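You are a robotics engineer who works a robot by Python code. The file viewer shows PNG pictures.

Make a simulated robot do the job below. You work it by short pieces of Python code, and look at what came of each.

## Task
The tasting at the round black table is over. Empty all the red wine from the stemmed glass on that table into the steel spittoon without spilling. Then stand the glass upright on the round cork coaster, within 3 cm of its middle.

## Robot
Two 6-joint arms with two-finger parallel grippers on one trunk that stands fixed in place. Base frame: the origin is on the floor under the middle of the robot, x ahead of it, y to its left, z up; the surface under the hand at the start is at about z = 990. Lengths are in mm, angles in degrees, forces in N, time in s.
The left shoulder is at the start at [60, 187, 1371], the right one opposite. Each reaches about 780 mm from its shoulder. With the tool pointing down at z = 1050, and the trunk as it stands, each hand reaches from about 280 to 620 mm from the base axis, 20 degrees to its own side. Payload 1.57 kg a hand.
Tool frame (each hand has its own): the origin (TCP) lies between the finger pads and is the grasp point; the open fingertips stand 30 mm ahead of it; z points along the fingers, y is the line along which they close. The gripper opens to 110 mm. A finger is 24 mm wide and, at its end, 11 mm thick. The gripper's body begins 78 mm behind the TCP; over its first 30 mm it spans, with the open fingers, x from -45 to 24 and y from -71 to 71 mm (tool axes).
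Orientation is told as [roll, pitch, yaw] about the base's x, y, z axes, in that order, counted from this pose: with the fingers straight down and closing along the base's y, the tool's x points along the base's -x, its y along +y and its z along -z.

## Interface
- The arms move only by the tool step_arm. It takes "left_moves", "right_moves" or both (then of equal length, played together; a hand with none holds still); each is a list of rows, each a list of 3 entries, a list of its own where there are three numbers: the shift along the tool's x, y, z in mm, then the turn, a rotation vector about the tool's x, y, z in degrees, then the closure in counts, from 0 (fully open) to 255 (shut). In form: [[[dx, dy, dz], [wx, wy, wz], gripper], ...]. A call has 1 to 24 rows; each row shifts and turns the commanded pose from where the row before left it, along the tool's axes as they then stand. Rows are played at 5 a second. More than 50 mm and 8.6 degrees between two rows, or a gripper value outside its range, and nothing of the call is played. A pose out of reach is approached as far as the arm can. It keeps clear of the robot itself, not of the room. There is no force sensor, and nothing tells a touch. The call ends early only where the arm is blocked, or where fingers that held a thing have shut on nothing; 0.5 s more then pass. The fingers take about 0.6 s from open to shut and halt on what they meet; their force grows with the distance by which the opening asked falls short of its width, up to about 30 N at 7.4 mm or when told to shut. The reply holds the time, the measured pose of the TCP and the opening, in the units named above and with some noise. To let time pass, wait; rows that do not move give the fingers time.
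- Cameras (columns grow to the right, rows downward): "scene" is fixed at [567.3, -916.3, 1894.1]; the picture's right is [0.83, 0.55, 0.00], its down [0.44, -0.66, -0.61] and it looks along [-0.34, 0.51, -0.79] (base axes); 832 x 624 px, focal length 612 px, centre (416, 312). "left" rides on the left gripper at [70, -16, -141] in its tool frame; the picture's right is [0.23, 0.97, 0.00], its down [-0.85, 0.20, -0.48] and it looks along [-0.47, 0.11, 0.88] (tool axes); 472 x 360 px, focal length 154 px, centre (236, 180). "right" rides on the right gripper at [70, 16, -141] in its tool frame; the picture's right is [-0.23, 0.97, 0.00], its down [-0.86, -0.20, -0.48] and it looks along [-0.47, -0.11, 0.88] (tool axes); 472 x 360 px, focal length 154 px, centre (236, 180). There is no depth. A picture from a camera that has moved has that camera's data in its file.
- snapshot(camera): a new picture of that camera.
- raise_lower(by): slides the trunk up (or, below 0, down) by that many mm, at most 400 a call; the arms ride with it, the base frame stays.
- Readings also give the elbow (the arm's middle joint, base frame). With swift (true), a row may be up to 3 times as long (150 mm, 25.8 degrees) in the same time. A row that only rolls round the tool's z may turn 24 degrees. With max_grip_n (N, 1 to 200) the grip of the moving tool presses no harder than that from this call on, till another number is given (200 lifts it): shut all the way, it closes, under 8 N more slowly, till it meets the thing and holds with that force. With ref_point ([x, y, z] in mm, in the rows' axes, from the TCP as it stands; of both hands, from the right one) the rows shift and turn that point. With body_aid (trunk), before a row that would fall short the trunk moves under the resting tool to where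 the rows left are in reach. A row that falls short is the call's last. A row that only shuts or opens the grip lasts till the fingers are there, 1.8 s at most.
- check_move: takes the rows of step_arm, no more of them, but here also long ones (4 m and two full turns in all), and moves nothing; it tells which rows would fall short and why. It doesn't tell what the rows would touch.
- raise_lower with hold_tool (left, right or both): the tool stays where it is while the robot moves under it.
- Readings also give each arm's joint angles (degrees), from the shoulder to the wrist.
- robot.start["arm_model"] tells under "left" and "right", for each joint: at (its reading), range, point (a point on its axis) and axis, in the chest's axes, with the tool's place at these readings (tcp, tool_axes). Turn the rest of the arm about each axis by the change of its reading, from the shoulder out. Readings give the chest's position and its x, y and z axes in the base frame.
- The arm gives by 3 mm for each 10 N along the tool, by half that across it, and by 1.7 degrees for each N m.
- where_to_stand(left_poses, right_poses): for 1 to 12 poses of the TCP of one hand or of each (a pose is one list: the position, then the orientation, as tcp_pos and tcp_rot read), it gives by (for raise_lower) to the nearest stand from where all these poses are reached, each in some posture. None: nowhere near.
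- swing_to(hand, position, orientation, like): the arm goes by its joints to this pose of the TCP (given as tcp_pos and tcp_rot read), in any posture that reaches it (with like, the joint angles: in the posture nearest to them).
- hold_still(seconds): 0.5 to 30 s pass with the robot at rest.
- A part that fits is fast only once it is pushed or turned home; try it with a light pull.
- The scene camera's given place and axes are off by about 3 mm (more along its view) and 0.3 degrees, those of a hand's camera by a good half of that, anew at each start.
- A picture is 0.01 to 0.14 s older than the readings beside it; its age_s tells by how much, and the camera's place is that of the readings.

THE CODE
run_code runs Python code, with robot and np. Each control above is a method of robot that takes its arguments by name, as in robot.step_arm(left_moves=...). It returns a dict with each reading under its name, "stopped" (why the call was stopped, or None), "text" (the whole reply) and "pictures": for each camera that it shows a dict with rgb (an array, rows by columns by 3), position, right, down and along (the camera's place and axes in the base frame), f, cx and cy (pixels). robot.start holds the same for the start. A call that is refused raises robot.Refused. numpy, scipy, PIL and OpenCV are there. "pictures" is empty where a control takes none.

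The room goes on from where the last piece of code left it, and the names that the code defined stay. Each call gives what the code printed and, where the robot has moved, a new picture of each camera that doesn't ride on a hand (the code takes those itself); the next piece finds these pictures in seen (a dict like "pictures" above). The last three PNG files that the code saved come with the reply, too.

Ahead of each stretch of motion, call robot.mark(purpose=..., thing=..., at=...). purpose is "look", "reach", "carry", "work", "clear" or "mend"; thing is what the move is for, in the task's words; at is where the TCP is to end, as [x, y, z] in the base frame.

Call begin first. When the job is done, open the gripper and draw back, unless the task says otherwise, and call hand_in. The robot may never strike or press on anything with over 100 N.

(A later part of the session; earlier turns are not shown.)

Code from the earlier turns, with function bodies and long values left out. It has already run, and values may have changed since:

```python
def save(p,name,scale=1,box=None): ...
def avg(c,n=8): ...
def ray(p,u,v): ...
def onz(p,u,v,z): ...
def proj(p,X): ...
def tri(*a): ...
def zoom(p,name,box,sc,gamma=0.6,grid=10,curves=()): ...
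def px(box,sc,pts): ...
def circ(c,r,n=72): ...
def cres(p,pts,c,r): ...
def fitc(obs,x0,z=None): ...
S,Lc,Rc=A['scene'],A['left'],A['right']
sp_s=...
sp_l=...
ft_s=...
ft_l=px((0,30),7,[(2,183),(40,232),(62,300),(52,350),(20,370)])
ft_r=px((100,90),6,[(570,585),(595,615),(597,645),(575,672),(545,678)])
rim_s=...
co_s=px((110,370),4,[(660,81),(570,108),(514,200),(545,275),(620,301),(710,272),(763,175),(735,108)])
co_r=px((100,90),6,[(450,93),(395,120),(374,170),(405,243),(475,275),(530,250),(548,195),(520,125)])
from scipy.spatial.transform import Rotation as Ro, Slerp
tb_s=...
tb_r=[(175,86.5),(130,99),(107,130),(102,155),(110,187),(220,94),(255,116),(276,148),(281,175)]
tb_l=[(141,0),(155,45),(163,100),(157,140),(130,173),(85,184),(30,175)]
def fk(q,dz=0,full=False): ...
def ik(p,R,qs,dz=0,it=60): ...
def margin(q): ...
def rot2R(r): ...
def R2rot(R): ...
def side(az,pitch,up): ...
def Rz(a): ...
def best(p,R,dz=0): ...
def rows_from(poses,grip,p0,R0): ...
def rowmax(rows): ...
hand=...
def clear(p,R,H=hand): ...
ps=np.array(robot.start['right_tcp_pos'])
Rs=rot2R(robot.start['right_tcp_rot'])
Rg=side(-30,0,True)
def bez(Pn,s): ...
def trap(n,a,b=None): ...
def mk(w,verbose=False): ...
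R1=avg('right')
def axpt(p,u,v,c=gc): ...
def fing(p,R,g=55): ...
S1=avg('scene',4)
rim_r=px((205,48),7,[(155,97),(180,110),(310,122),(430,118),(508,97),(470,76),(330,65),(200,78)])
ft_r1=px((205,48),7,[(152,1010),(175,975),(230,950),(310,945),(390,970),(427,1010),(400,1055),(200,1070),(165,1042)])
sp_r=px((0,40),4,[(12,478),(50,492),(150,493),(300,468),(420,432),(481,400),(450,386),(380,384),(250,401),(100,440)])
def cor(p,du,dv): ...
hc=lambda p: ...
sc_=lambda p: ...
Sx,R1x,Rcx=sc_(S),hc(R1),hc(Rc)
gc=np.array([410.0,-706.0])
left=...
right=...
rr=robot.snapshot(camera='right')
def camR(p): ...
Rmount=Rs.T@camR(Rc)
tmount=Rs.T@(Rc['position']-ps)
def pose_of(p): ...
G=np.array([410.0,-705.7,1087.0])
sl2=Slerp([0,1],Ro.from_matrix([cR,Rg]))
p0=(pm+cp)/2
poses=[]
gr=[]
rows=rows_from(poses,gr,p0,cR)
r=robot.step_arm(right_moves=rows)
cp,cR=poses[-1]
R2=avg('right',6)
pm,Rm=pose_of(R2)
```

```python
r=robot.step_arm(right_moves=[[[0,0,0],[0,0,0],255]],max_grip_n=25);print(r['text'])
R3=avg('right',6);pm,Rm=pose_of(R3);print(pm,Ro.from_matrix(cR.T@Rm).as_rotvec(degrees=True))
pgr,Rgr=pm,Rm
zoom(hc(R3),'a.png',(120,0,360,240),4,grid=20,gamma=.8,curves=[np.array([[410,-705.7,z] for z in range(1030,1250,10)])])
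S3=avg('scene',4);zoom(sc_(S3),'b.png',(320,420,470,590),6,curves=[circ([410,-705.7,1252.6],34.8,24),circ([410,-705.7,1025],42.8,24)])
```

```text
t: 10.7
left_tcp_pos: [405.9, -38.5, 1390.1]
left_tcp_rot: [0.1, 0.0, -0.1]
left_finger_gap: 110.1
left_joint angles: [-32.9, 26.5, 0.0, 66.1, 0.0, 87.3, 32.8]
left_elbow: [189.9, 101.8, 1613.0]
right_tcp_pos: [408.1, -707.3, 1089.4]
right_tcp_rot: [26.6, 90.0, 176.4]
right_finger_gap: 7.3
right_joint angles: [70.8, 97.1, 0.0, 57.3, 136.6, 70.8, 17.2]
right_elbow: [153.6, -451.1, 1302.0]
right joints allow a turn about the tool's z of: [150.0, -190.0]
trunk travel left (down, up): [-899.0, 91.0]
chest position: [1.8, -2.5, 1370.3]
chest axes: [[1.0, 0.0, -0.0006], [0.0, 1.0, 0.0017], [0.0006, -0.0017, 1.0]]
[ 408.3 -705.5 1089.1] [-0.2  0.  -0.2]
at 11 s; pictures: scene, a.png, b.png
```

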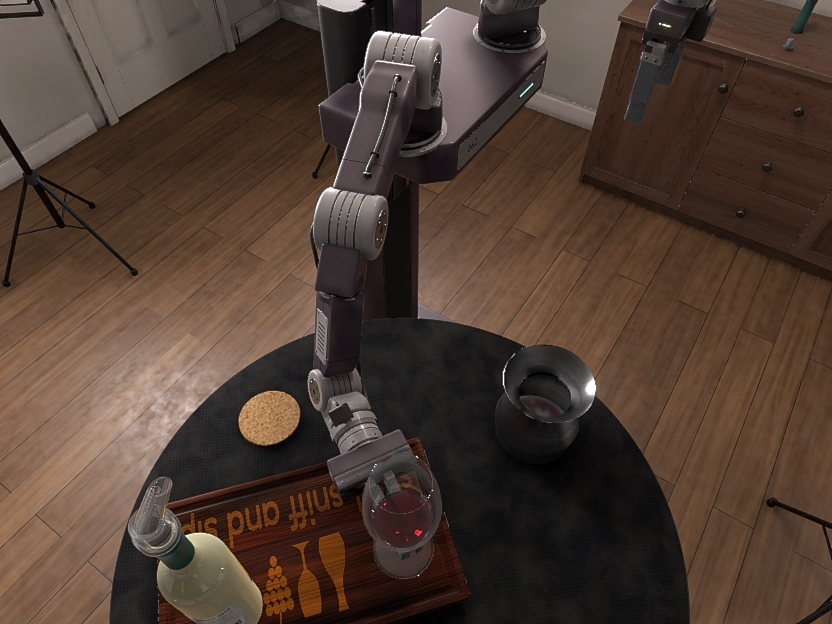

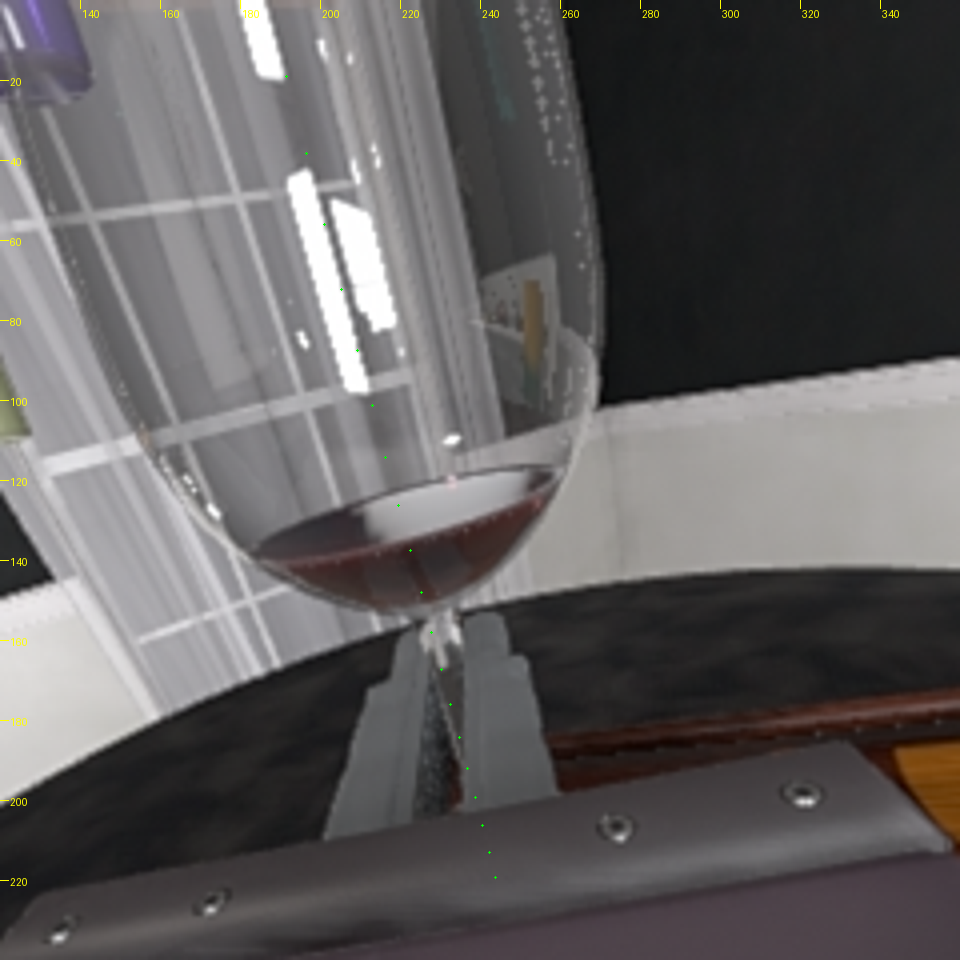

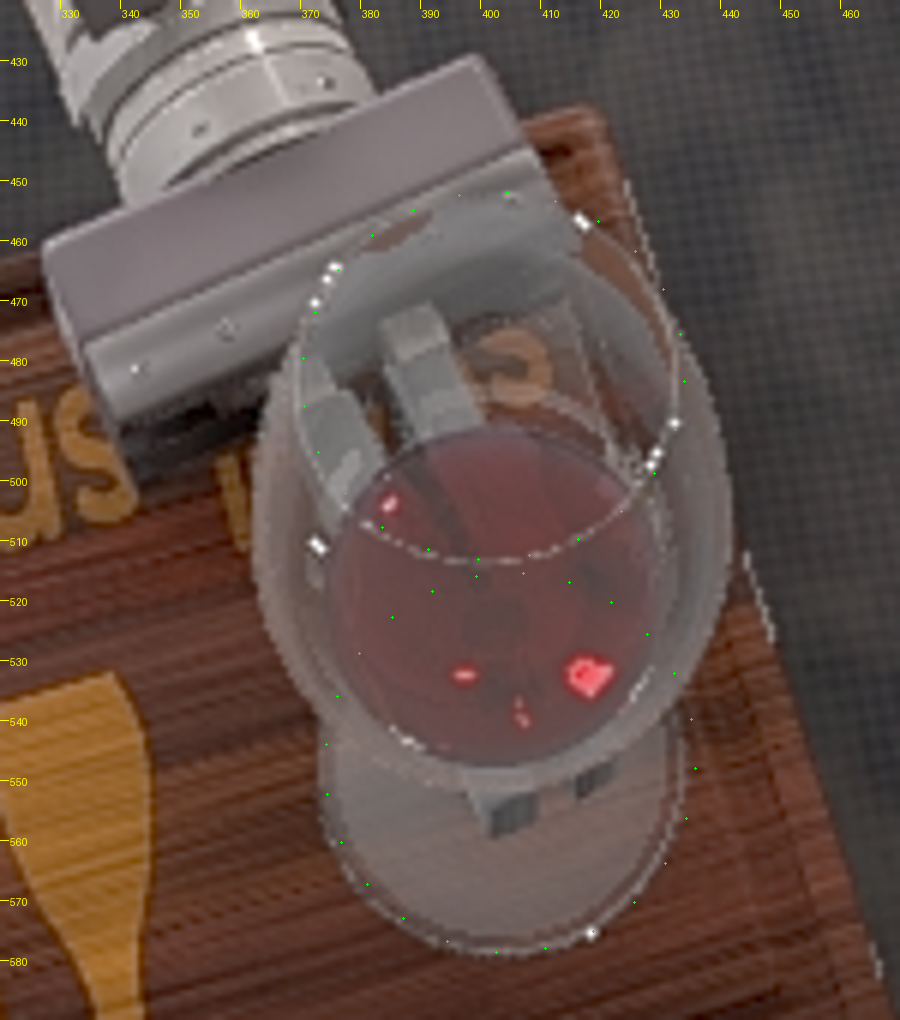

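```python
from scipy.interpolate import PchipInterpolator as PC
prof=PC(np.array([1115.7,1123.8,1134.6,1149.5,1165,1182.5,1198.7,1217.7,1235.4,1252.5])-1088,[6,18.7,32.8,41.7,45.3,46.5,45.5,42.4,38.4,35])
gx,gy,gz=np.meshgrid(np.arange(30,164.5,1.),np.arange(-47,47.1,1.),np.arange(-47,47.1,1.),indexing='ij')
m=np.hypot(gy,gz)<prof(gx)-1;vx,vy=gx[m],gy[m]
print('wine ml',(vx<53).sum()/1000)
for t in range(65,110,5):
    a=np.radians(t);print(t,((vx*np.cos(a)+vy*np.sin(a))<164.5*np.cos(a)-34*np.sin(a)).sum()/1000,end='; ')
th=np.linspace(0,2*np.pi,48,endpoint=False)
GP=np.array([[x,r_*np.cos(t),r_*np.sin(t)+1] for x,r_ in [(x,float(prof(x))) for x in np.linspace(28,164.5,36)]+[(-65,43)] for t in th])
SP=np.array([473.4,-429.9,1140.])
SPP=np.vstack([circ([*SP[:2],z],r_,120) for z,r_ in[(1140,66),(1130,58),(1120,51),(1100,40),(1080,56),(1060,66),(1040,69),(1020,66)]])
from scipy.spatial import cKDTree
KT=cKDTree(SPP)
LIP=np.array([164.5,-35,1.]);AZ=-15
fw=np.array([-np.sin(np.radians(AZ)),np.cos(np.radians(AZ)),0])
liph=PC([60,70,80,90,100,110,130],[56,43,32,24,18,16,16]);lipb=PC([60,70,80,100,130],[26,17,12,8,0])
def pourpose(t):
    R=side(AZ,0,True)@Rz(-t);lp=SP-fw*lipb(t)+[0,0,liph(t)];return lp-R@LIP,R
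print()
for t in range(60,131,10):
    p,R=pourpose(t);print(t,p,round(KT.query(p+GP@R.T)[0].min(),1),round(KT.query(p+hand@R.T)[0].min()))
pe,Re=pourpose(65)
sm=lambda x:(lambda u:u*u*(3-2*u))(np.clip(x,0,1))
poses=[];q=np.array(r['right_joint angles'])
N=22
for k,s in enumerate(np.clip(trap(N,4,6),0,1)):
    p=bez([cp,cp+[0,0,85],pe-fw*70+[0,0,5],pe],s);t=65*sm((k+1-4)/(N-4));R=side(-30+15*sm((k+1-3)/(N-6)),0,True)@Rz(-t)
    q,e=ik(p,R,q);poses.append((p,R));W=p+GP@R.T
    print(round(t),p,round(margin(q)),round(KT.query(W)[0].min()),round(W[:,2].min()),round((p+hand@R.T)[:,2].min()))
rows=rows_from(poses,255,cp,cR);print(rowmax(rows))
```

```text
wine ml 47.327
65 289.277; 70 228.056; 75 167.296; 80 111.76; 85 65.446; 90 28.264; 95 9.017; 100 0.587; 105 0.0; 
60 [ 424.3 -609.3 1144.1] 17.3 82
70 [ 424.9 -606.9 1159.6] 12.5 92
80 [ 425.8 -603.6 1177.9] 11.2 93
90 [ 427.3 -598.  1199. ] 13.3 93
100 [ 430. -588. 1221.] 17.2 93
110 [ 434.1 -572.8 1245.2] 25.3 94
120 [ 439.3 -553.2 1268.6] 35.5 97
130 [ 445.6 -529.6 1288.6] 44.7 100
0 [ 410.  -705.7 1088.9] 28 172 1024 1034
0 [ 410.  -705.6 1094.2] 28 172 1029 1039
0 [ 410.  -705.3 1102.6] 28 171 1038 1048
0 [ 409.9 -704.4 1113. ] 28 170 1048 1058
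1 [ 409.8 -702.9 1123.2] 28 170 1058 1068
2 [ 409.7 -700.6 1131.7] 29 171 1065 1075
5 [ 409.7 -697.7 1138.7] 30 172 1070 1079
8 [ 409.8 -694.2 1144.3] 32 167 1074 1082
12 [ 410.  -689.9 1148.6] 33 159 1076 1083
17 [ 410.3 -685.  1151.8] 35 150 1077 1083
22 [ 410.8 -679.4 1153.9] 36 139 1078 1082
27 [ 411.5 -673.1 1155.2] 38 127 1078 1081
32 [ 412.4 -666.  1155.8] 39 113 1078 1078
38 [ 413.6 -658.2 1155.8] 38 98 1078 1074
43 [ 415.1 -649.7 1155.3] 37 82 1078 1071
48 [ 416.9 -640.5 1154.5] 36 66 1079 1069
53 [ 418.9 -631.3 1153.5] 35 51 1080 1067
57 [ 420.7 -623.4 1152.8] 34 38 1081 1065
60 [ 422.3 -616.9 1152.2] 34 28 1083 1065
63 [ 423.6 -612.1 1151.7] 33 21 1084 1064
64 [ 424.3 -609.1 1151.5] 33 16 1085 1064
65 [ 424.6 -608.2 1151.4] 33 14 1085 1064
(np.float64(10.454648439808965), np.float64(5.561698301777974))
at 11 s; pictures: none, as the robot has not moved
```

```python
robot.mark(purpose='carry',thing='stemmed glass',at=pe.round().tolist())
r=robot.step_arm(right_moves=rows);print(r['text'])
cp,cR=poses[-1]
def look(box=(400,320,620,520),sc=5):
    global pm,Rm,RH,SS,LL
    RH=avg('right',4);pm,Rm=pose_of(RH);print(pm-cp,Ro.from_matrix(cR.T@Rm).as_rotvec(degrees=True))
    SS=avg('scene',4);LL=avg('left',4)
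    cv=[pm+GP[-96:-48:2]@Rm.T,pm+GP[-48::2]@Rm.T]
    zoom(hc(RH),'a.png',(0,0,472,360),2,grid=50,gamma=.8)
    zoom(sc_(SS),'b.png',box,sc,grid=20,curves=cv)
    zoom(LL,'c.png',(0,30,170,170),6,grid=20,curves=cv)
look()
```

```text
t: 15.4
left_tcp_pos: [406.5, -38.9, 1390.0]
left_tcp_rot: [0.1, 0.0, -0.1]
left_finger_gap: 110.1
left_joint angles: [-32.9, 26.5, 0.0, 66.2, 0.0, 87.3, 32.8]
left_elbow: [189.9, 101.8, 1613.0]
right_tcp_pos: [424.8, -608.0, 1151.0]
right_tcp_rot: [89.9, 25.1, -105.3]
right_finger_gap: 7.3
right_joint angles: [70.1, 79.5, 0.0, 87.2, 124.3, 82.4, -53.9]
right_elbow: [161.4, -456.3, 1389.7]
right joints allow a turn about the tool's z of: [220.0, -110.0]
trunk travel left (down, up): [-899.0, 91.0]
chest position: [1.7, -2.5, 1370.9]
chest axes: [[1.0, 0.0, -0.001], [0.0, 1.0, 0.0022], [0.001, -0.0022, 1.0]]
[-0.9  0.1  0.2] [ 0.  -0.1 -0. ]
at 15 s; pictures: scene, a.png, b.png, c.png
```

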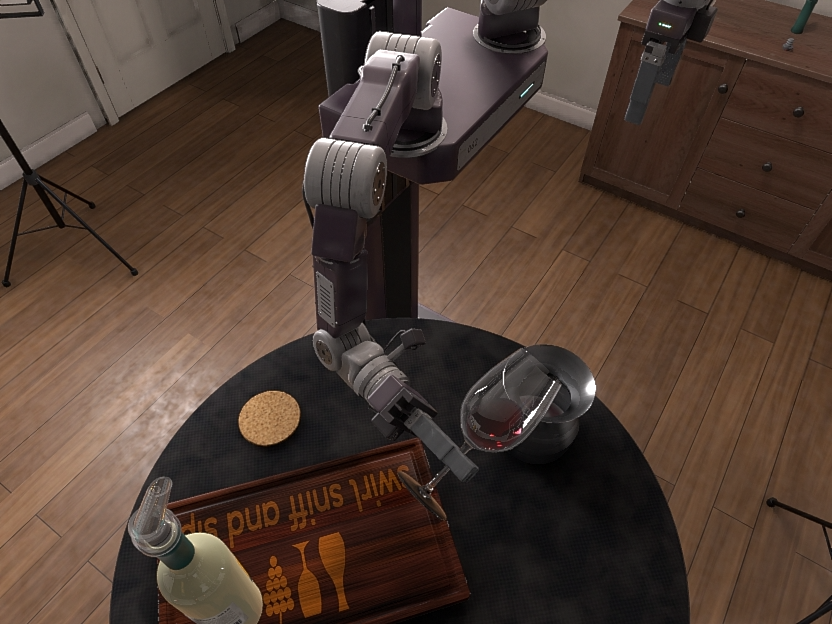

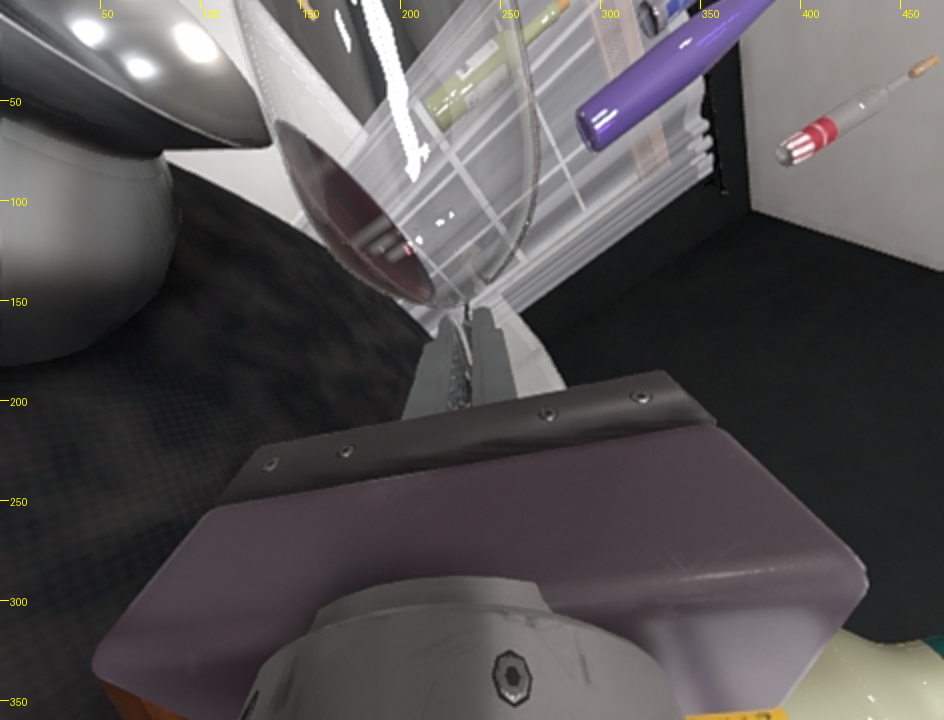

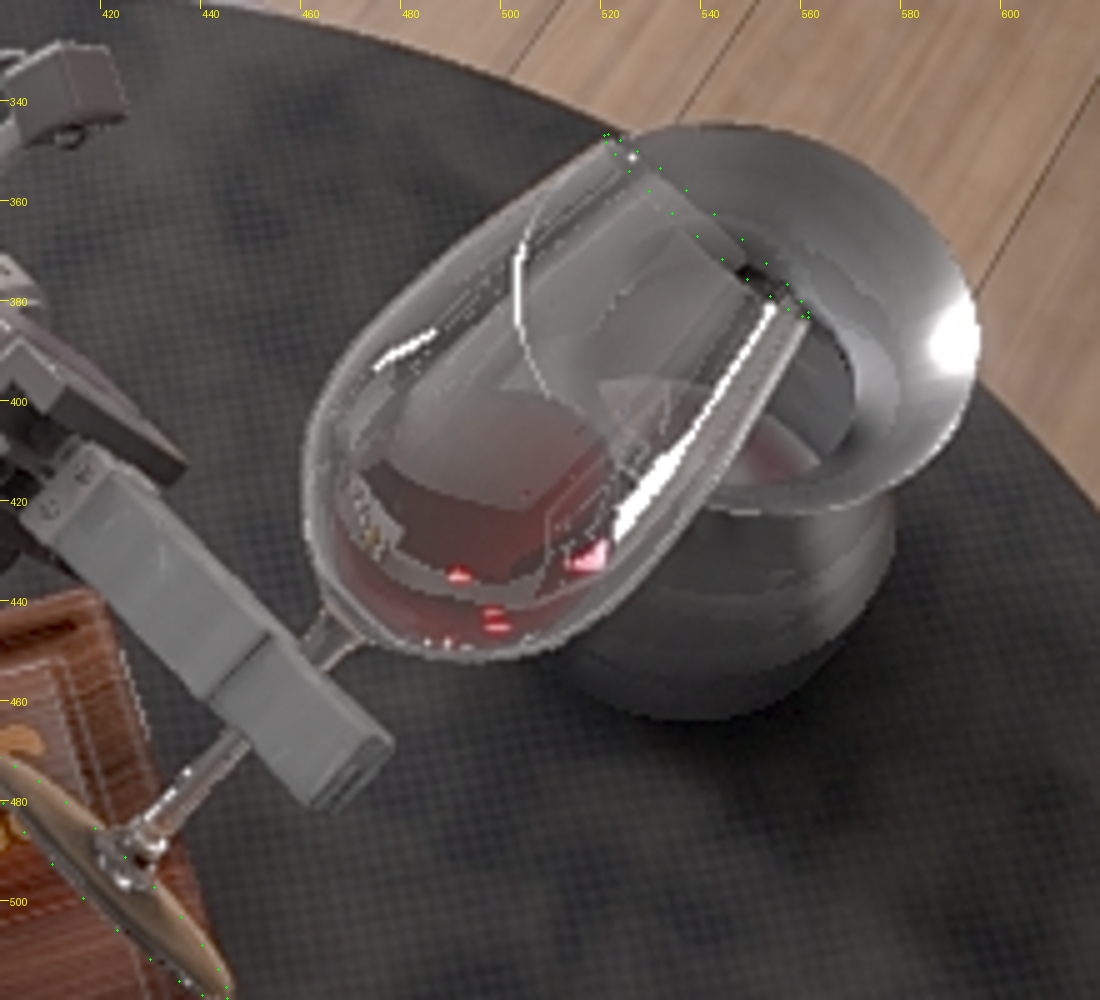

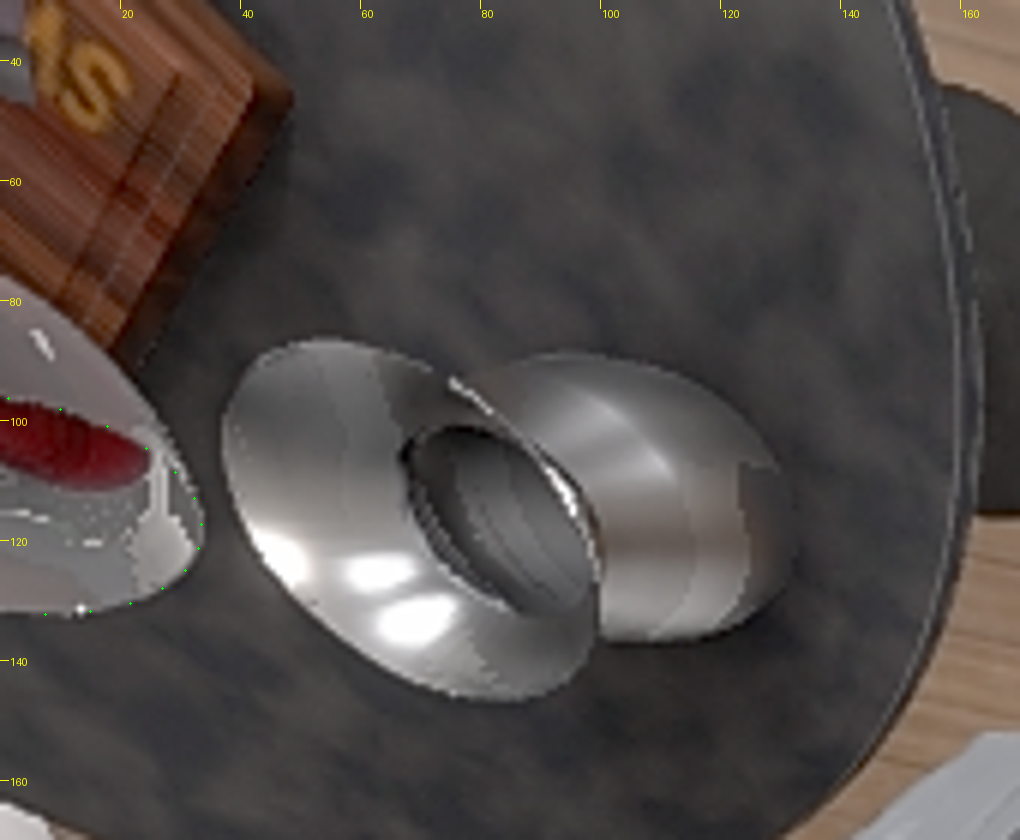

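```python
robot.mark(purpose='work',thing='red wine into the spittoon',at=pourpose(122)[0].round().tolist())
ts=[67.5,72,77,81,83.5,85.2,86.5]+list(np.linspace(87.5,96,10))+[97.2,98.5,100,101.6,103.3,105.1,107]
poses=[pourpose(t) for t in ts];rows=rows_from(poses,255,cp,cR);print(len(rows),rowmax(rows))
r=robot.step_arm(right_moves=rows);cp,cR=poses[-1];print(r['stopped'],r['right_tcp_pos'],cp)
mid=r['pictures']
if r['stopped'] is None:
    poses=[pourpose(t) for t in[109,112,115.5,118.5,121,122]+[122]*7];rows=rows_from(poses,255,cp,cR)
    r=robot.step_arm(right_moves=rows);cp,cR=poses[-1];print(r['text'])
look((420,290,620,480))
```

```text
24 (np.float64(9.172349153842761), np.float64(5.0))
None [430.7, -577.2, 1238.5] [ 432.7 -577.8 1237.8]
t: 23.2
left_tcp_pos: [406.5, -38.9, 1390.0]
left_tcp_rot: [0.1, 0.0, -0.1]
left_finger_gap: 110.1
left_joint angles: [-32.9, 26.5, 0.0, 66.1, 0.0, 87.4, 32.8]
left_elbow: [189.9, 101.8, 1613.0]
right_tcp_pos: [438.0, -550.4, 1274.6]
right_tcp_rot: [89.9, -32.1, -105.0]
right_finger_gap: 7.2
right_joint angles: [64.3, 53.3, 0.0, 115.6, 130.2, 82.9, -113.6]
right_elbow: [168.0, -412.9, 1516.2]
right joints allow a turn about the tool's z of: [280.0, -50.0]
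trunk travel left (down, up): [-899.0, 91.0]
chest position: [1.7, -2.1, 1370.9]
chest axes: [[1.0, 0.0, -0.001], [0.0, 1.0, 0.0019], [0.001, -0.0019, 1.0]]
[-1.7 -2.4  0.7] [ 0.1 -0.1 -0.1]
at 23 s; pictures: scene, a.png, b.png, c.png
```

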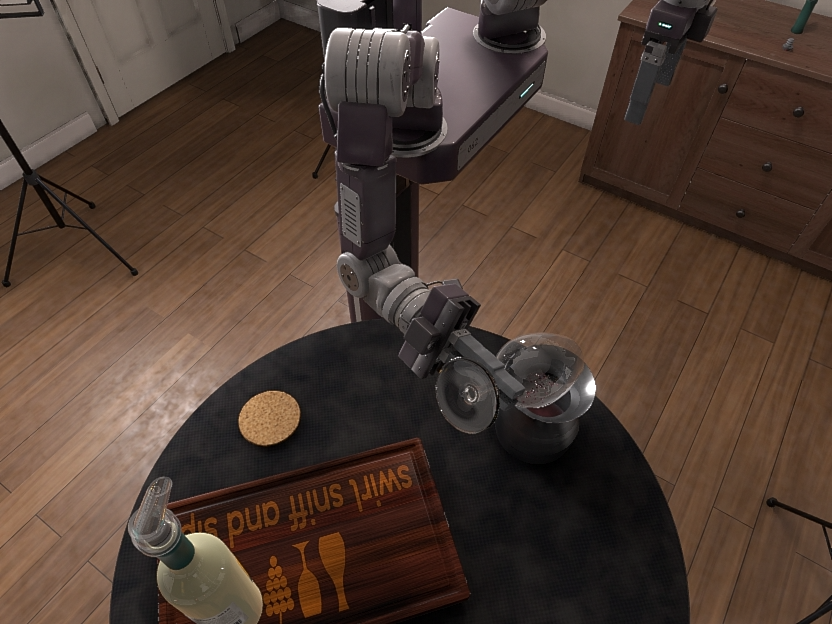

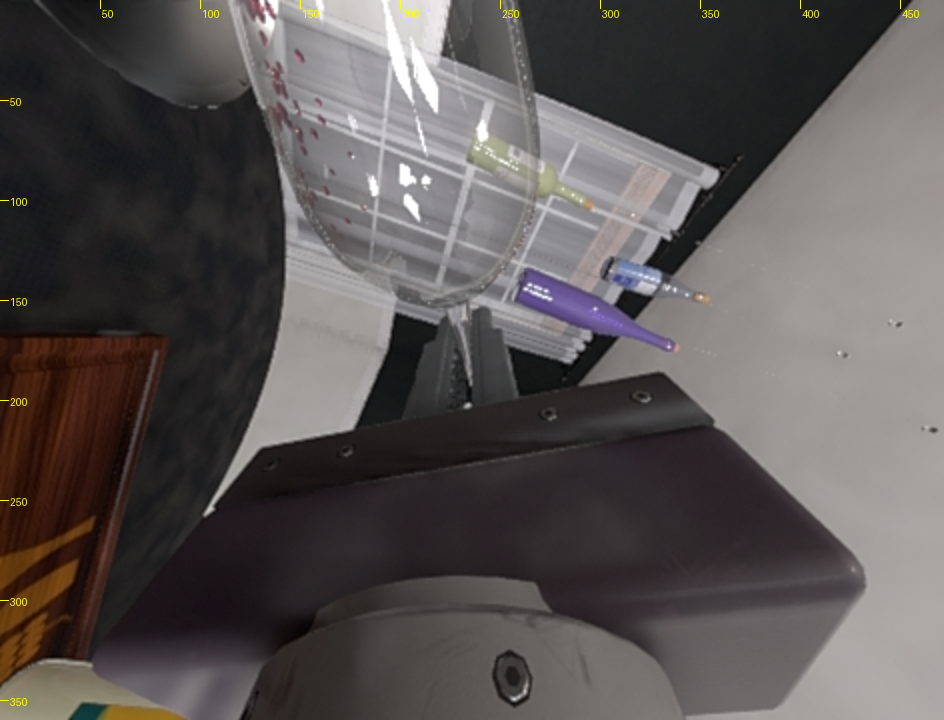

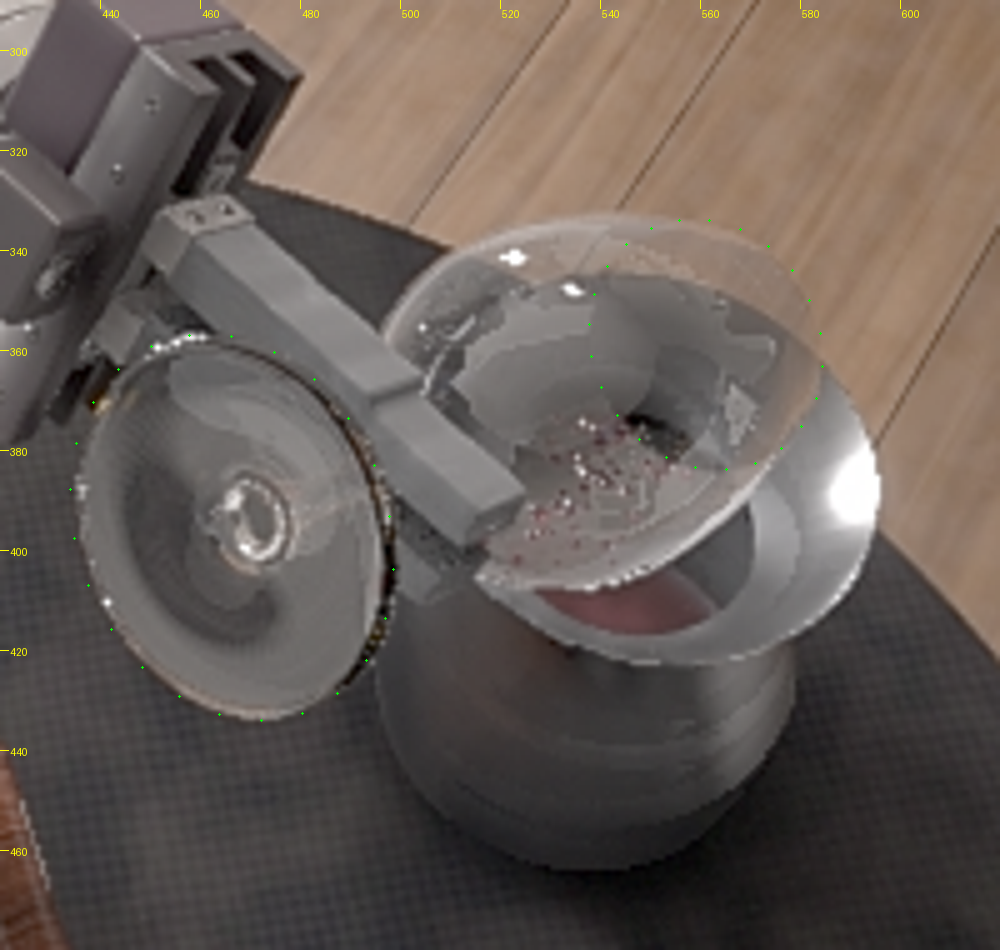

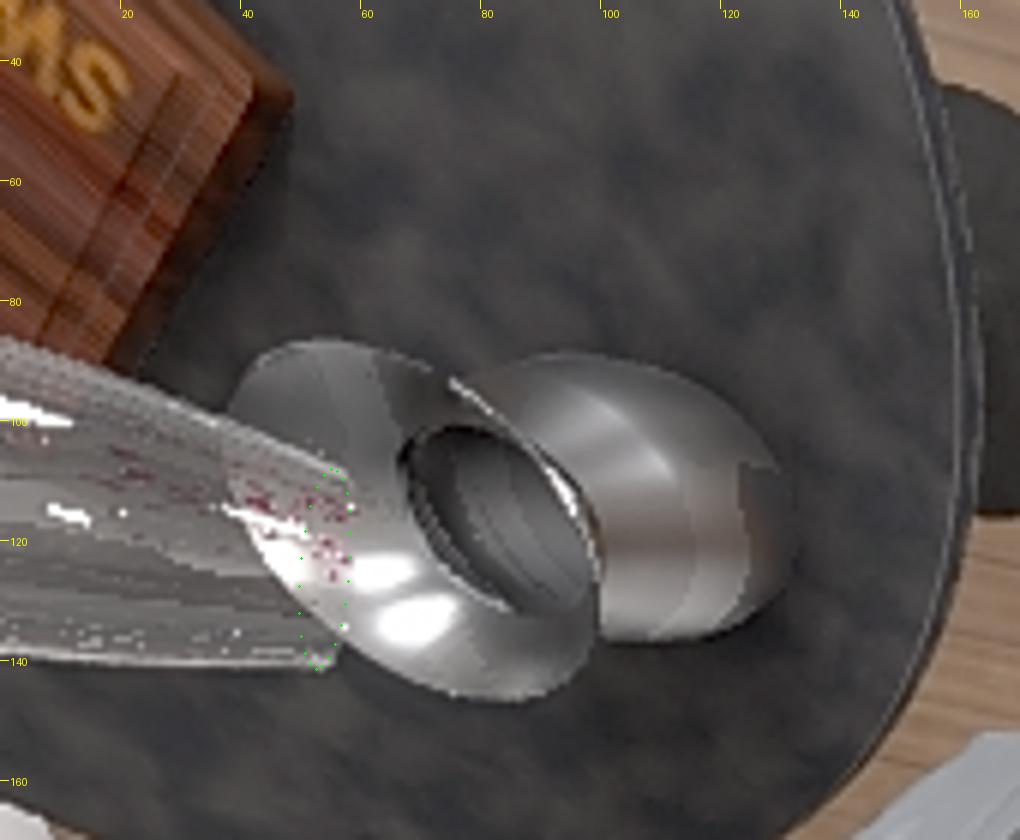

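```python
RH0,SS0,LL0=RH,SS,LL
r=robot.hold_still(seconds=2)
look((420,290,620,480))
from scipy.ndimage import map_coordinates as mc, gaussian_filter as gf
def ortho(p,xs,ys,z,ch=None):
    X,Y=np.meshgrid(xs,ys);uv=proj(p,np.stack([X,Y,0*X+z],-1));a=np.asarray(p['rgb'],float)
    a=a.mean(2) if ch is None else a[...,ch]
    return mc(a,[uv[...,1]-.5,uv[...,0]-.5],order=1,cval=np.nan)
def sweep(p1,p2,c,h,zs,s1=1.5,s2=12):
    xs,ys=np.arange(c[0]-h,c[0]+h,2.),np.arange(c[1]-h,c[1]+h,2.);out=[]
    b=(p1['position']-[*c,990]);b=b[:2]/b[2];b2=(p2['position']-[*c,990]);b=b-b2[:2]/b2[2];n=np.array([-b[1],b[0]])/np.linalg.norm(b)
    for z in zs:
        a=ortho(p1,xs,ys,z);a=gf(a,s1)-gf(a,s2)
        for o in range(-8,9,1):
            d=ortho(p2,xs+n[0]*o,ys+n[1]*o,z);d=gf(d,s1)-gf(d,s2)
            cc=np.corrcoef(a.ravel(),d.ravel())[0,1]
            if np.isfinite(cc): out.append((round(float(cc),3),float(z),o))
    return max(out) if out else None
for nm,p2 in[('L',Lc),('Rx',Rcx),('R',Rc)]:
    for c in[(315,-650),(330,-635),(165,-815)]: print(nm,'tray',c,sweep(Sx,p2,c,22,range(1005,1036)))
    for c in[(300,-450),(330,-400),(200,-540),(200,-450),(580,-560),(110,-540)]: print(nm,'table',c,sweep(Sx,p2,c,45,range(970,1006)))
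```

```text
[-1.7 -2.4  0.7] [ 0.1 -0.1 -0.1]
L tray (315, -650) None
L tray (330, -635) (0.156, 1014.0, 8)
L tray (165, -815) None
L table (300, -450) (0.953, 989.0, -2)
L table (330, -400) (0.944, 989.0, 0)
L table (200, -540) None
L table (200, -450) None
L table (580, -560) (0.199, 970.0, 8)
L table (110, -540) None
Rx tray (315, -650) (0.267, 1009.0, 8)
Rx tray (330, -635) (0.829, 1012.0, 6)
Rx tray (165, -815) (0.949, 1013.0, 7)
Rx table (300, -450) (0.933, 977.0, 5)
Rx table (330, -400) (0.93, 978.0, 7)
Rx table (200, -540) (0.96, 978.0, 5)
Rx table (200, -450) (0.963, 978.0, 5)
Rx table (580, -560) (0.488, 992.0, -8)
Rx table (110, -540) (0.925, 978.0, 5)
R tray (315, -650) (0.304, 1018.0, 3)
R tray (330, -635) (0.667, 1021.0, -1)
R tray (165, -815) (0.904, 1024.0, 1)
R table (300, -450) (0.95, 989.0, -1)
R table (330, -400) (0.935, 990.0, 0)
R table (200, -540) (0.966, 990.0, -1)
R table (200, -450) (0.958, 990.0, -1)
R table (580, -560) (0.516, 997.0, -8)
R table (110, -540) (0.938, 989.0, -1)
at 25 s; pictures: scene, a.png, b.png, c.png
```

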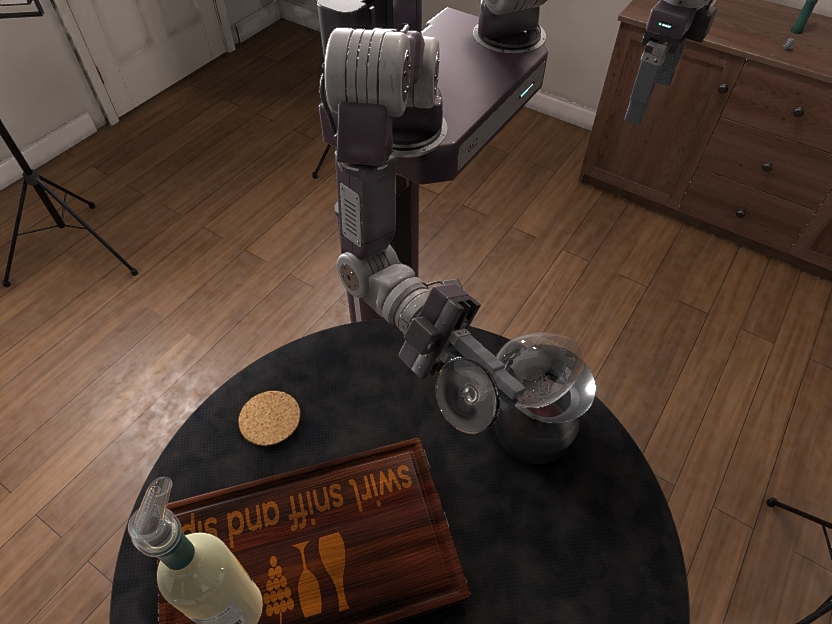

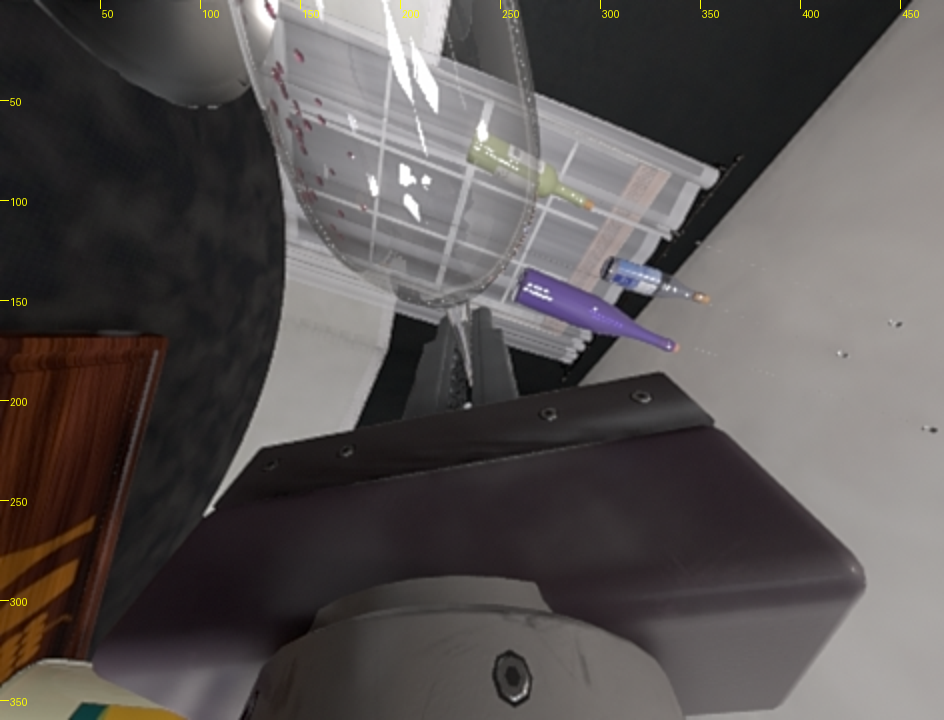

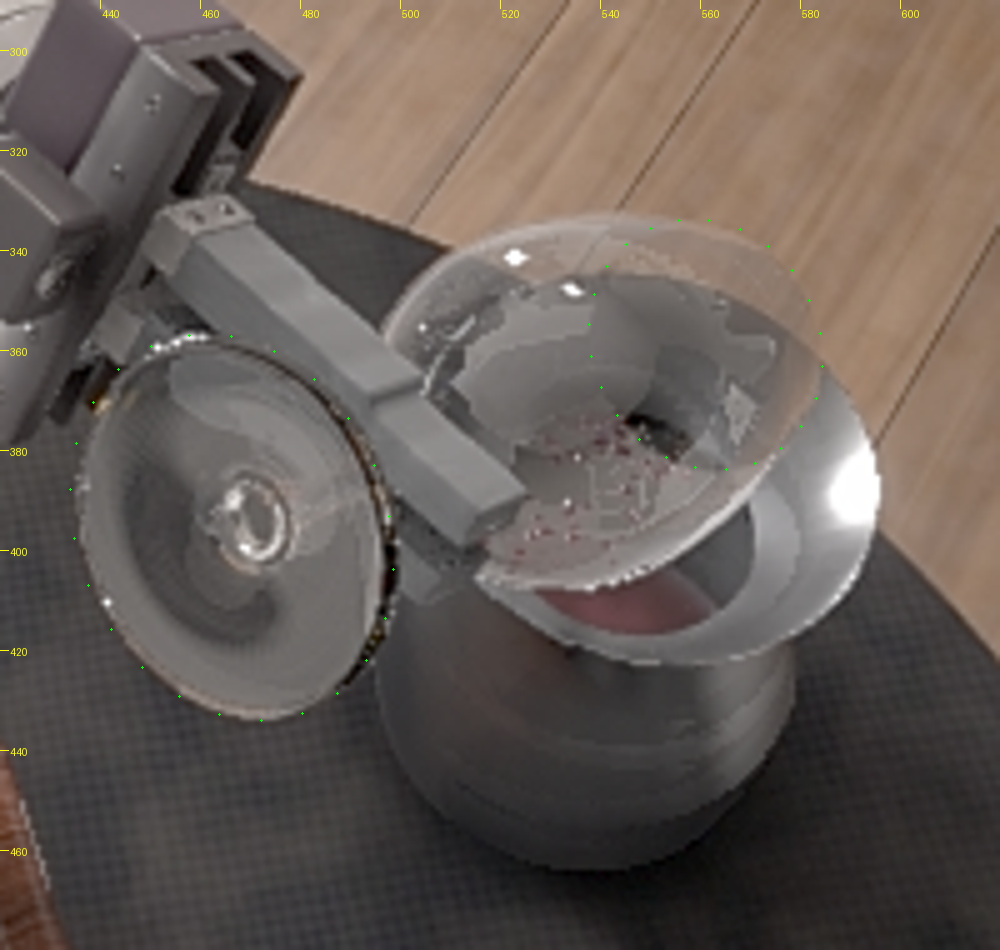

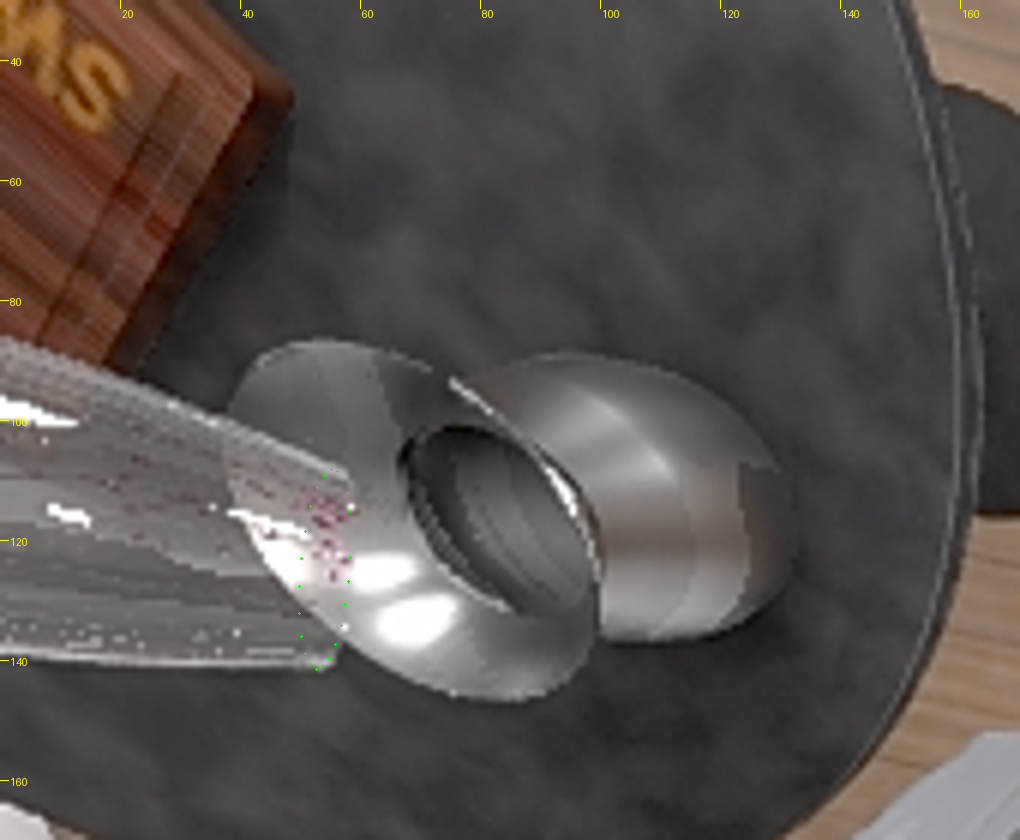

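```python
cc,_=fitc([(Sx,co_s)],[100,-650,995.5,50],995.5);print(cc)
AZC=-62;Rp=side(AZC,0,True)
PL=np.array([cc[0],cc[1],1057.5])-Rp[:,2]*1
above=PL+[0,0,14]
N=24;poses=[];q=np.array(r['right_joint angles'])
tl=122*(1-np.r_[np.clip(trap(20,3,6),0,1),np.ones(4)])
for k,s in enumerate(np.clip(trap(N,6,7),0,1)):
    p=bez([cp,cp+[-30,-95,-85],above+[25,5,125],above],s);R=side(-15+(AZC+15)*sm((k+1-5)/(N-7)),0,True)@Rz(-tl[k])
    q,e=ik(p,R,q);poses.append((p,R));W=p+GP@R.T
    print(round(tl[k]),p,q,round(margin(q)),'lip',p+R@LIP-SP,round(KT.query(W)[0].min()),round(W[:,2].min()),clear(p,R,np.vstack([hand,GP]))['bottle'],clear(p,R)['zmin'])
rows=rows_from(poses,255,cp,cR);print(rowmax(rows))
def outpath():
    o=[]
    for s in np.clip(trap(12,3,4),0,1):
        p=bez([PL,PL-Rp[:,2]*70,PL-Rp[:,2]*115+[15,8,20],PL-Rp[:,2]*140+[40,20,90]],s);o.append((p,side(AZC-4*sm(s),22*sm((s-.15)/.85),True)))
    return o
for p,R in outpath():
    q,e=ik(p,R,q);print(p,q,round(margin(q)),fk(q,0,True)[2][5],R.T@(PL-p))
print(robot.check_move(right_moves=rows)['text'])
print(robot.check_move(right_moves=rows_from(poses[2::3]+[(PL,Rp)]+outpath(),255,cp,cR))['text'])
```

```text
[ 103.3 -650.3  995.5   50.6]
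121 [ 440.1 -550.1 1271.6] [  64.1   54.1    0.   114.5  130.3   82.5 -112. ] 32 lip [-0.4 -1.1 17.6] 38 1158 253 1195
117 [ 438.5 -554.1 1268.1] [  64.6   55.     0.   113.4  129.7   82.5 -107.8] 33 lip [ 0.   2.2 22.8] 41 1163 252 1190
110 [ 435.3 -560.5 1262.4] [  65.6   56.3    0.   111.7  128.8   82.5 -100.9] 33 lip [-0.3  6.6 32.8] 45 1173 250 1184
102 [ 429.5 -568.9 1255. ] [ 67.   58.1   0.  109.6 127.3  82.5 -92.6] 33 lip [-3.3  8.8 45.7] 49 1186 242 1177
94 [ 419.9 -578.8 1246.1] [ 69.1  60.2   0.  107.2 125.2  82.6 -84.2] 32 lip [-10.8   6.6  58.4] 52 1192 232 1169
87 [ 405.4 -589.8 1236.3] [ 71.7  62.3   0.  105.1 123.1  83.  -76. ] 32 lip [-22.7   0.1  71.1] 56 1189 217 1159
79 [ 386.4 -600.3 1226.5] [ 74.7  64.1   0.  104.1 121.6  83.8 -68.7] 31 lip [-37.4  -9.7  84.4] 64 1172 198 1144
71 [ 364.8 -609.4 1217.6] [ 77.7  65.5   0.  104.1 120.8  84.7 -62. ] 30 lip [-53.6 -21.9  98.6] 76 1156 179 1132
63 [ 341.1 -617.2 1209.3] [ 80.8  66.7   0.  104.9 120.5  85.7 -55.8] 29 lip [-71.6 -36.6 112.9] 93 1141 162 1122
55 [ 315.9 -623.8 1201.3] [ 83.9  67.8   0.  106.2 120.7  86.9 -49.9] 28 lip [-91.6 -53.7 126.7] 112 1129 150 1114
47 [ 289.7 -629.3 1193.3] [ 87.1  69.    0.  107.6 121.2  88.2 -44.3] 27 lip [-114.   -72.8  139.3] 135 1118 144 1108
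39 [ 263.2 -633.9 1185.1] [ 90.3  70.3   0.  109.  122.   89.6 -38.7] 25 lip [-139.1  -93.5  150.1] 160 1108 143 1103
31 [ 236.8 -637.6 1176.5] [ 93.4  71.7   0.  110.2 122.9  91.  -33.1] 24 lip [-167.1 -115.2  158.5] 186 1099 147 1099
24 [ 211.2 -640.6 1167.1] [ 96.4  73.5   0.  111.  124.1  92.5 -27.3] 23 lip [-197.7 -136.9  163.8] 213 1090 154 1095
16 [ 186.9 -642.9 1156.8] [ 99.1  75.5   0.  111.3 125.4  93.9 -21.9] 21 lip [-229.5 -156.8  164.7] 239 1082 166 1089
10 [ 164.6 -644.7 1145.3] [101.5  77.8   0.  111.  126.7  95.2 -17.5] 20 lip [-259.9 -173.   160.7] 262 1074 177 1081
6 [ 144.7 -646.1 1132.3] [103.5  80.4   0.  110.  128.2  96.5 -14.1] 19 lip [-287.2 -185.3  152.3] 282 1063 186 1072
3 [ 128.9 -647.2 1118.7] [104.8  83.2   0.  108.6 130.   97.6 -11.6] 17 lip [-308.9 -194.   141.4] 297 1052 191 1061
1 [ 118.  -647.9 1105.8] [105.4  85.9   0.  107.  132.   98.7 -10.2] 16 lip [-323.6 -199.4  129.9] 306 1040 196 1050
0 [ 110.9 -648.5 1094.3] [105.5  88.2   0.  105.4 133.8  99.5  -9.7] 16 lip [-331.6 -202.   118.8] 312 1029 199 1039
0 [ 106.6 -648.9 1084.7] [105.5  90.2   0.  103.8 135.1 100.   -9.8] 15 lip [-335.6 -203.2  109.2] 316 1020 201 1030
0 [ 104.3 -649.2 1077.5] [105.7  91.6   0.  102.2 135.5  99.9  -9.6] 15 lip [-337.8 -203.7  102. ] 318 1013 202 1023
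0 [ 103.1 -649.4 1073. ] [105.9  92.5   0.  101.1 135.3  99.7  -9.5] 15 lip [-338.9 -203.9   97.5] 319 1008 203 1018
0 [ 102.8 -649.4 1071.5] [106.   92.8   0.  100.7 135.2  99.6  -9.4] 15 lip [-339.2 -204.    96. ] 319 1006 203 1016
(np.float64(28.162194179431403), np.float64(8.89344078520794))
[ 100.9 -645.8 1057.5] [106.6  95.6   0.   97.9 134.6  99.6  -9.6] 15 [ -13.1 -431.2 1057.5] [-0.   0.   4.1]
[  95.6 -635.1 1057.9] [108.5  95.8   0.   99.7 132.5 100.6 -11.3] 14 [ -18.2 -420.4 1057.9] [-0.4  0.3 16. ]
[  87.9 -618.  1059.5] [111.4  95.9   0.  102.9 129.4 102.1 -14.4] 13 [ -25.  -402.8 1059.8] [-2.   1.4 34.8]
[  80.6 -598.5 1063.5] [114.7  94.5   0.  108.4 126.4 102.3 -18.3] 13 [ -30.3 -382.4 1070.6] [-4.3  3.4 55.6]
[  75.3 -580.2 1069.8] [117.7  91.6   0.  115.6 124.6 100.9 -22.2] 11 [ -32.8 -363.6 1090.8] [-5.8  6.3 75. ]
[  72.  -563.  1078.8] [119.9  87.5   0.  123.8 124.3  98.7 -25.8] 9 [ -32.5 -347.1 1117.7] [-6.4  9.9 93.4]
[  70.6 -547.  1090.7] [121.4  82.7   0.  132.1 125.3  96.3 -28.7] 8 [ -29.7 -333.4 1148.6] [ -7.   14.4 111.2]
[  71.1 -532.1 1106. ] [122.2  77.5   0.  140.1 127.   94.3 -30.8] 7 [ -25.1 -321.8 1180.6] [ -9.4  19.9 129. ]
[  72.9 -520.1 1122.3] [122.6  72.9   0.  146.6 128.3  93.1 -32.2] 0 [ -20.4 -312.5 1207.6] [-14.9  25.7 144.7]
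[  75.  -512.  1135.7] [122.9  69.8   0.  150.8 128.8  92.8 -33.1] -4 [ -17.  -305.8 1225.5] [-22.   30.5 156.1]
[  76.5 -507.3 1144.4] [123.2  68.1   0.  153.2 128.7  92.9 -33.8] -6 [ -15.1 -301.5 1235.4] [-28.   33.8 162.8]
[  77.1 -505.8 1147.5] [123.3  67.6   0.  153.9 128.6  92.9 -34. ] -7 [ -14.5 -300.  1238.5] [-30.4  34.9 165.1]
every row is in reach
right hand would fall short: row 19, 20, 21 (row 19: joint 3 at its end (1 is at the shoulder); short by 17.0 mm and 1.0 degrees; the last pose is in reach with the trunk moved by 50.0 mm; with body_aid the robot looks for a place from which the rows are in reach)
at 25 s; pictures: scene
```

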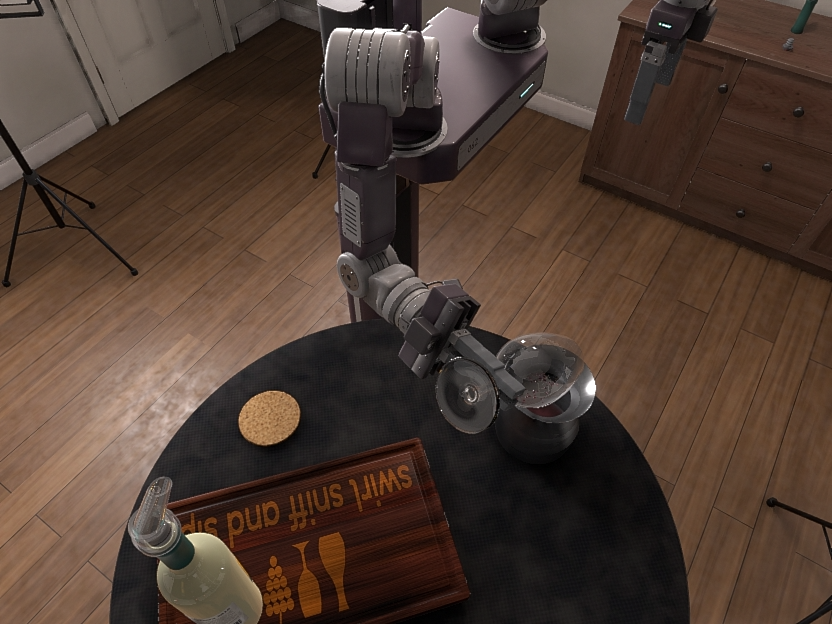

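```python
poses=[]
tl=122*(1-np.r_[np.clip(trap(21,3,5),0,1),np.ones(3)])
for k,s in enumerate(np.clip(trap(N,7,7),0,1)):
    p=bez([cp,cp+[-30,-95,-85],above+[25,5,125],above],s);R=side(-15+(AZC+15)*sm((k+1-5)/(N-7)),0,True)@Rz(-tl[k])
    poses.append((p,R));W=p+GP@R.T;assert KT.query(W)[0].min()>30 and W[:,2].min()>1003
rows=rows_from(poses,255,cp,cR);print(rowmax(rows))
robot.mark(purpose='carry',thing='stemmed glass to the cork coaster',at=PL.round().tolist())
r=robot.step_arm(right_moves=rows);print(r['text']);cp,cR=poses[-1]
look((200,320,340,470),7)
zoom(hc(RH),'c.png',(120,0,360,240),4,grid=20,gamma=.8,curves=[pm+np.array([[x,0,1] for x in range(-58,160,10)])@Rm.T])
```

```text
(np.float64(28.964713014286886), np.float64(8.284209920082905))
t: 31.0
left_tcp_pos: [403.8, -38.7, 1391.0]
left_tcp_rot: [0.1, 0.0, -0.1]
left_finger_gap: 110.1
left_joint angles: [-32.9, 26.5, 0.0, 66.1, 0.0, 87.4, 32.8]
left_elbow: [189.9, 101.8, 1613.0]
right_tcp_pos: [100.9, -648.6, 1073.1]
right_tcp_rot: [-19.3, 89.9, 98.8]
right_finger_gap: 7.2
right_joint angles: [106.5, 92.4, 0.0, 101.9, 134.5, 100.1, -10.1]
right_elbow: [-20.0, -458.7, 1325.3]
right joints allow a turn about the tool's z of: [180.0, -160.0]
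trunk travel left (down, up): [-899.0, 91.0]
chest position: [1.3, -2.9, 1371.6]
chest axes: [[1.0, 0.0, 0.0001], [0.0, 1.0, 0.0021], [-0.0001, -0.0021, 1.0]]
[-0.7  1.1 -0.6] [ 0.  -0.1 -0.1]
at 31 s; pictures: scene, a.png, b.png, c.png
```

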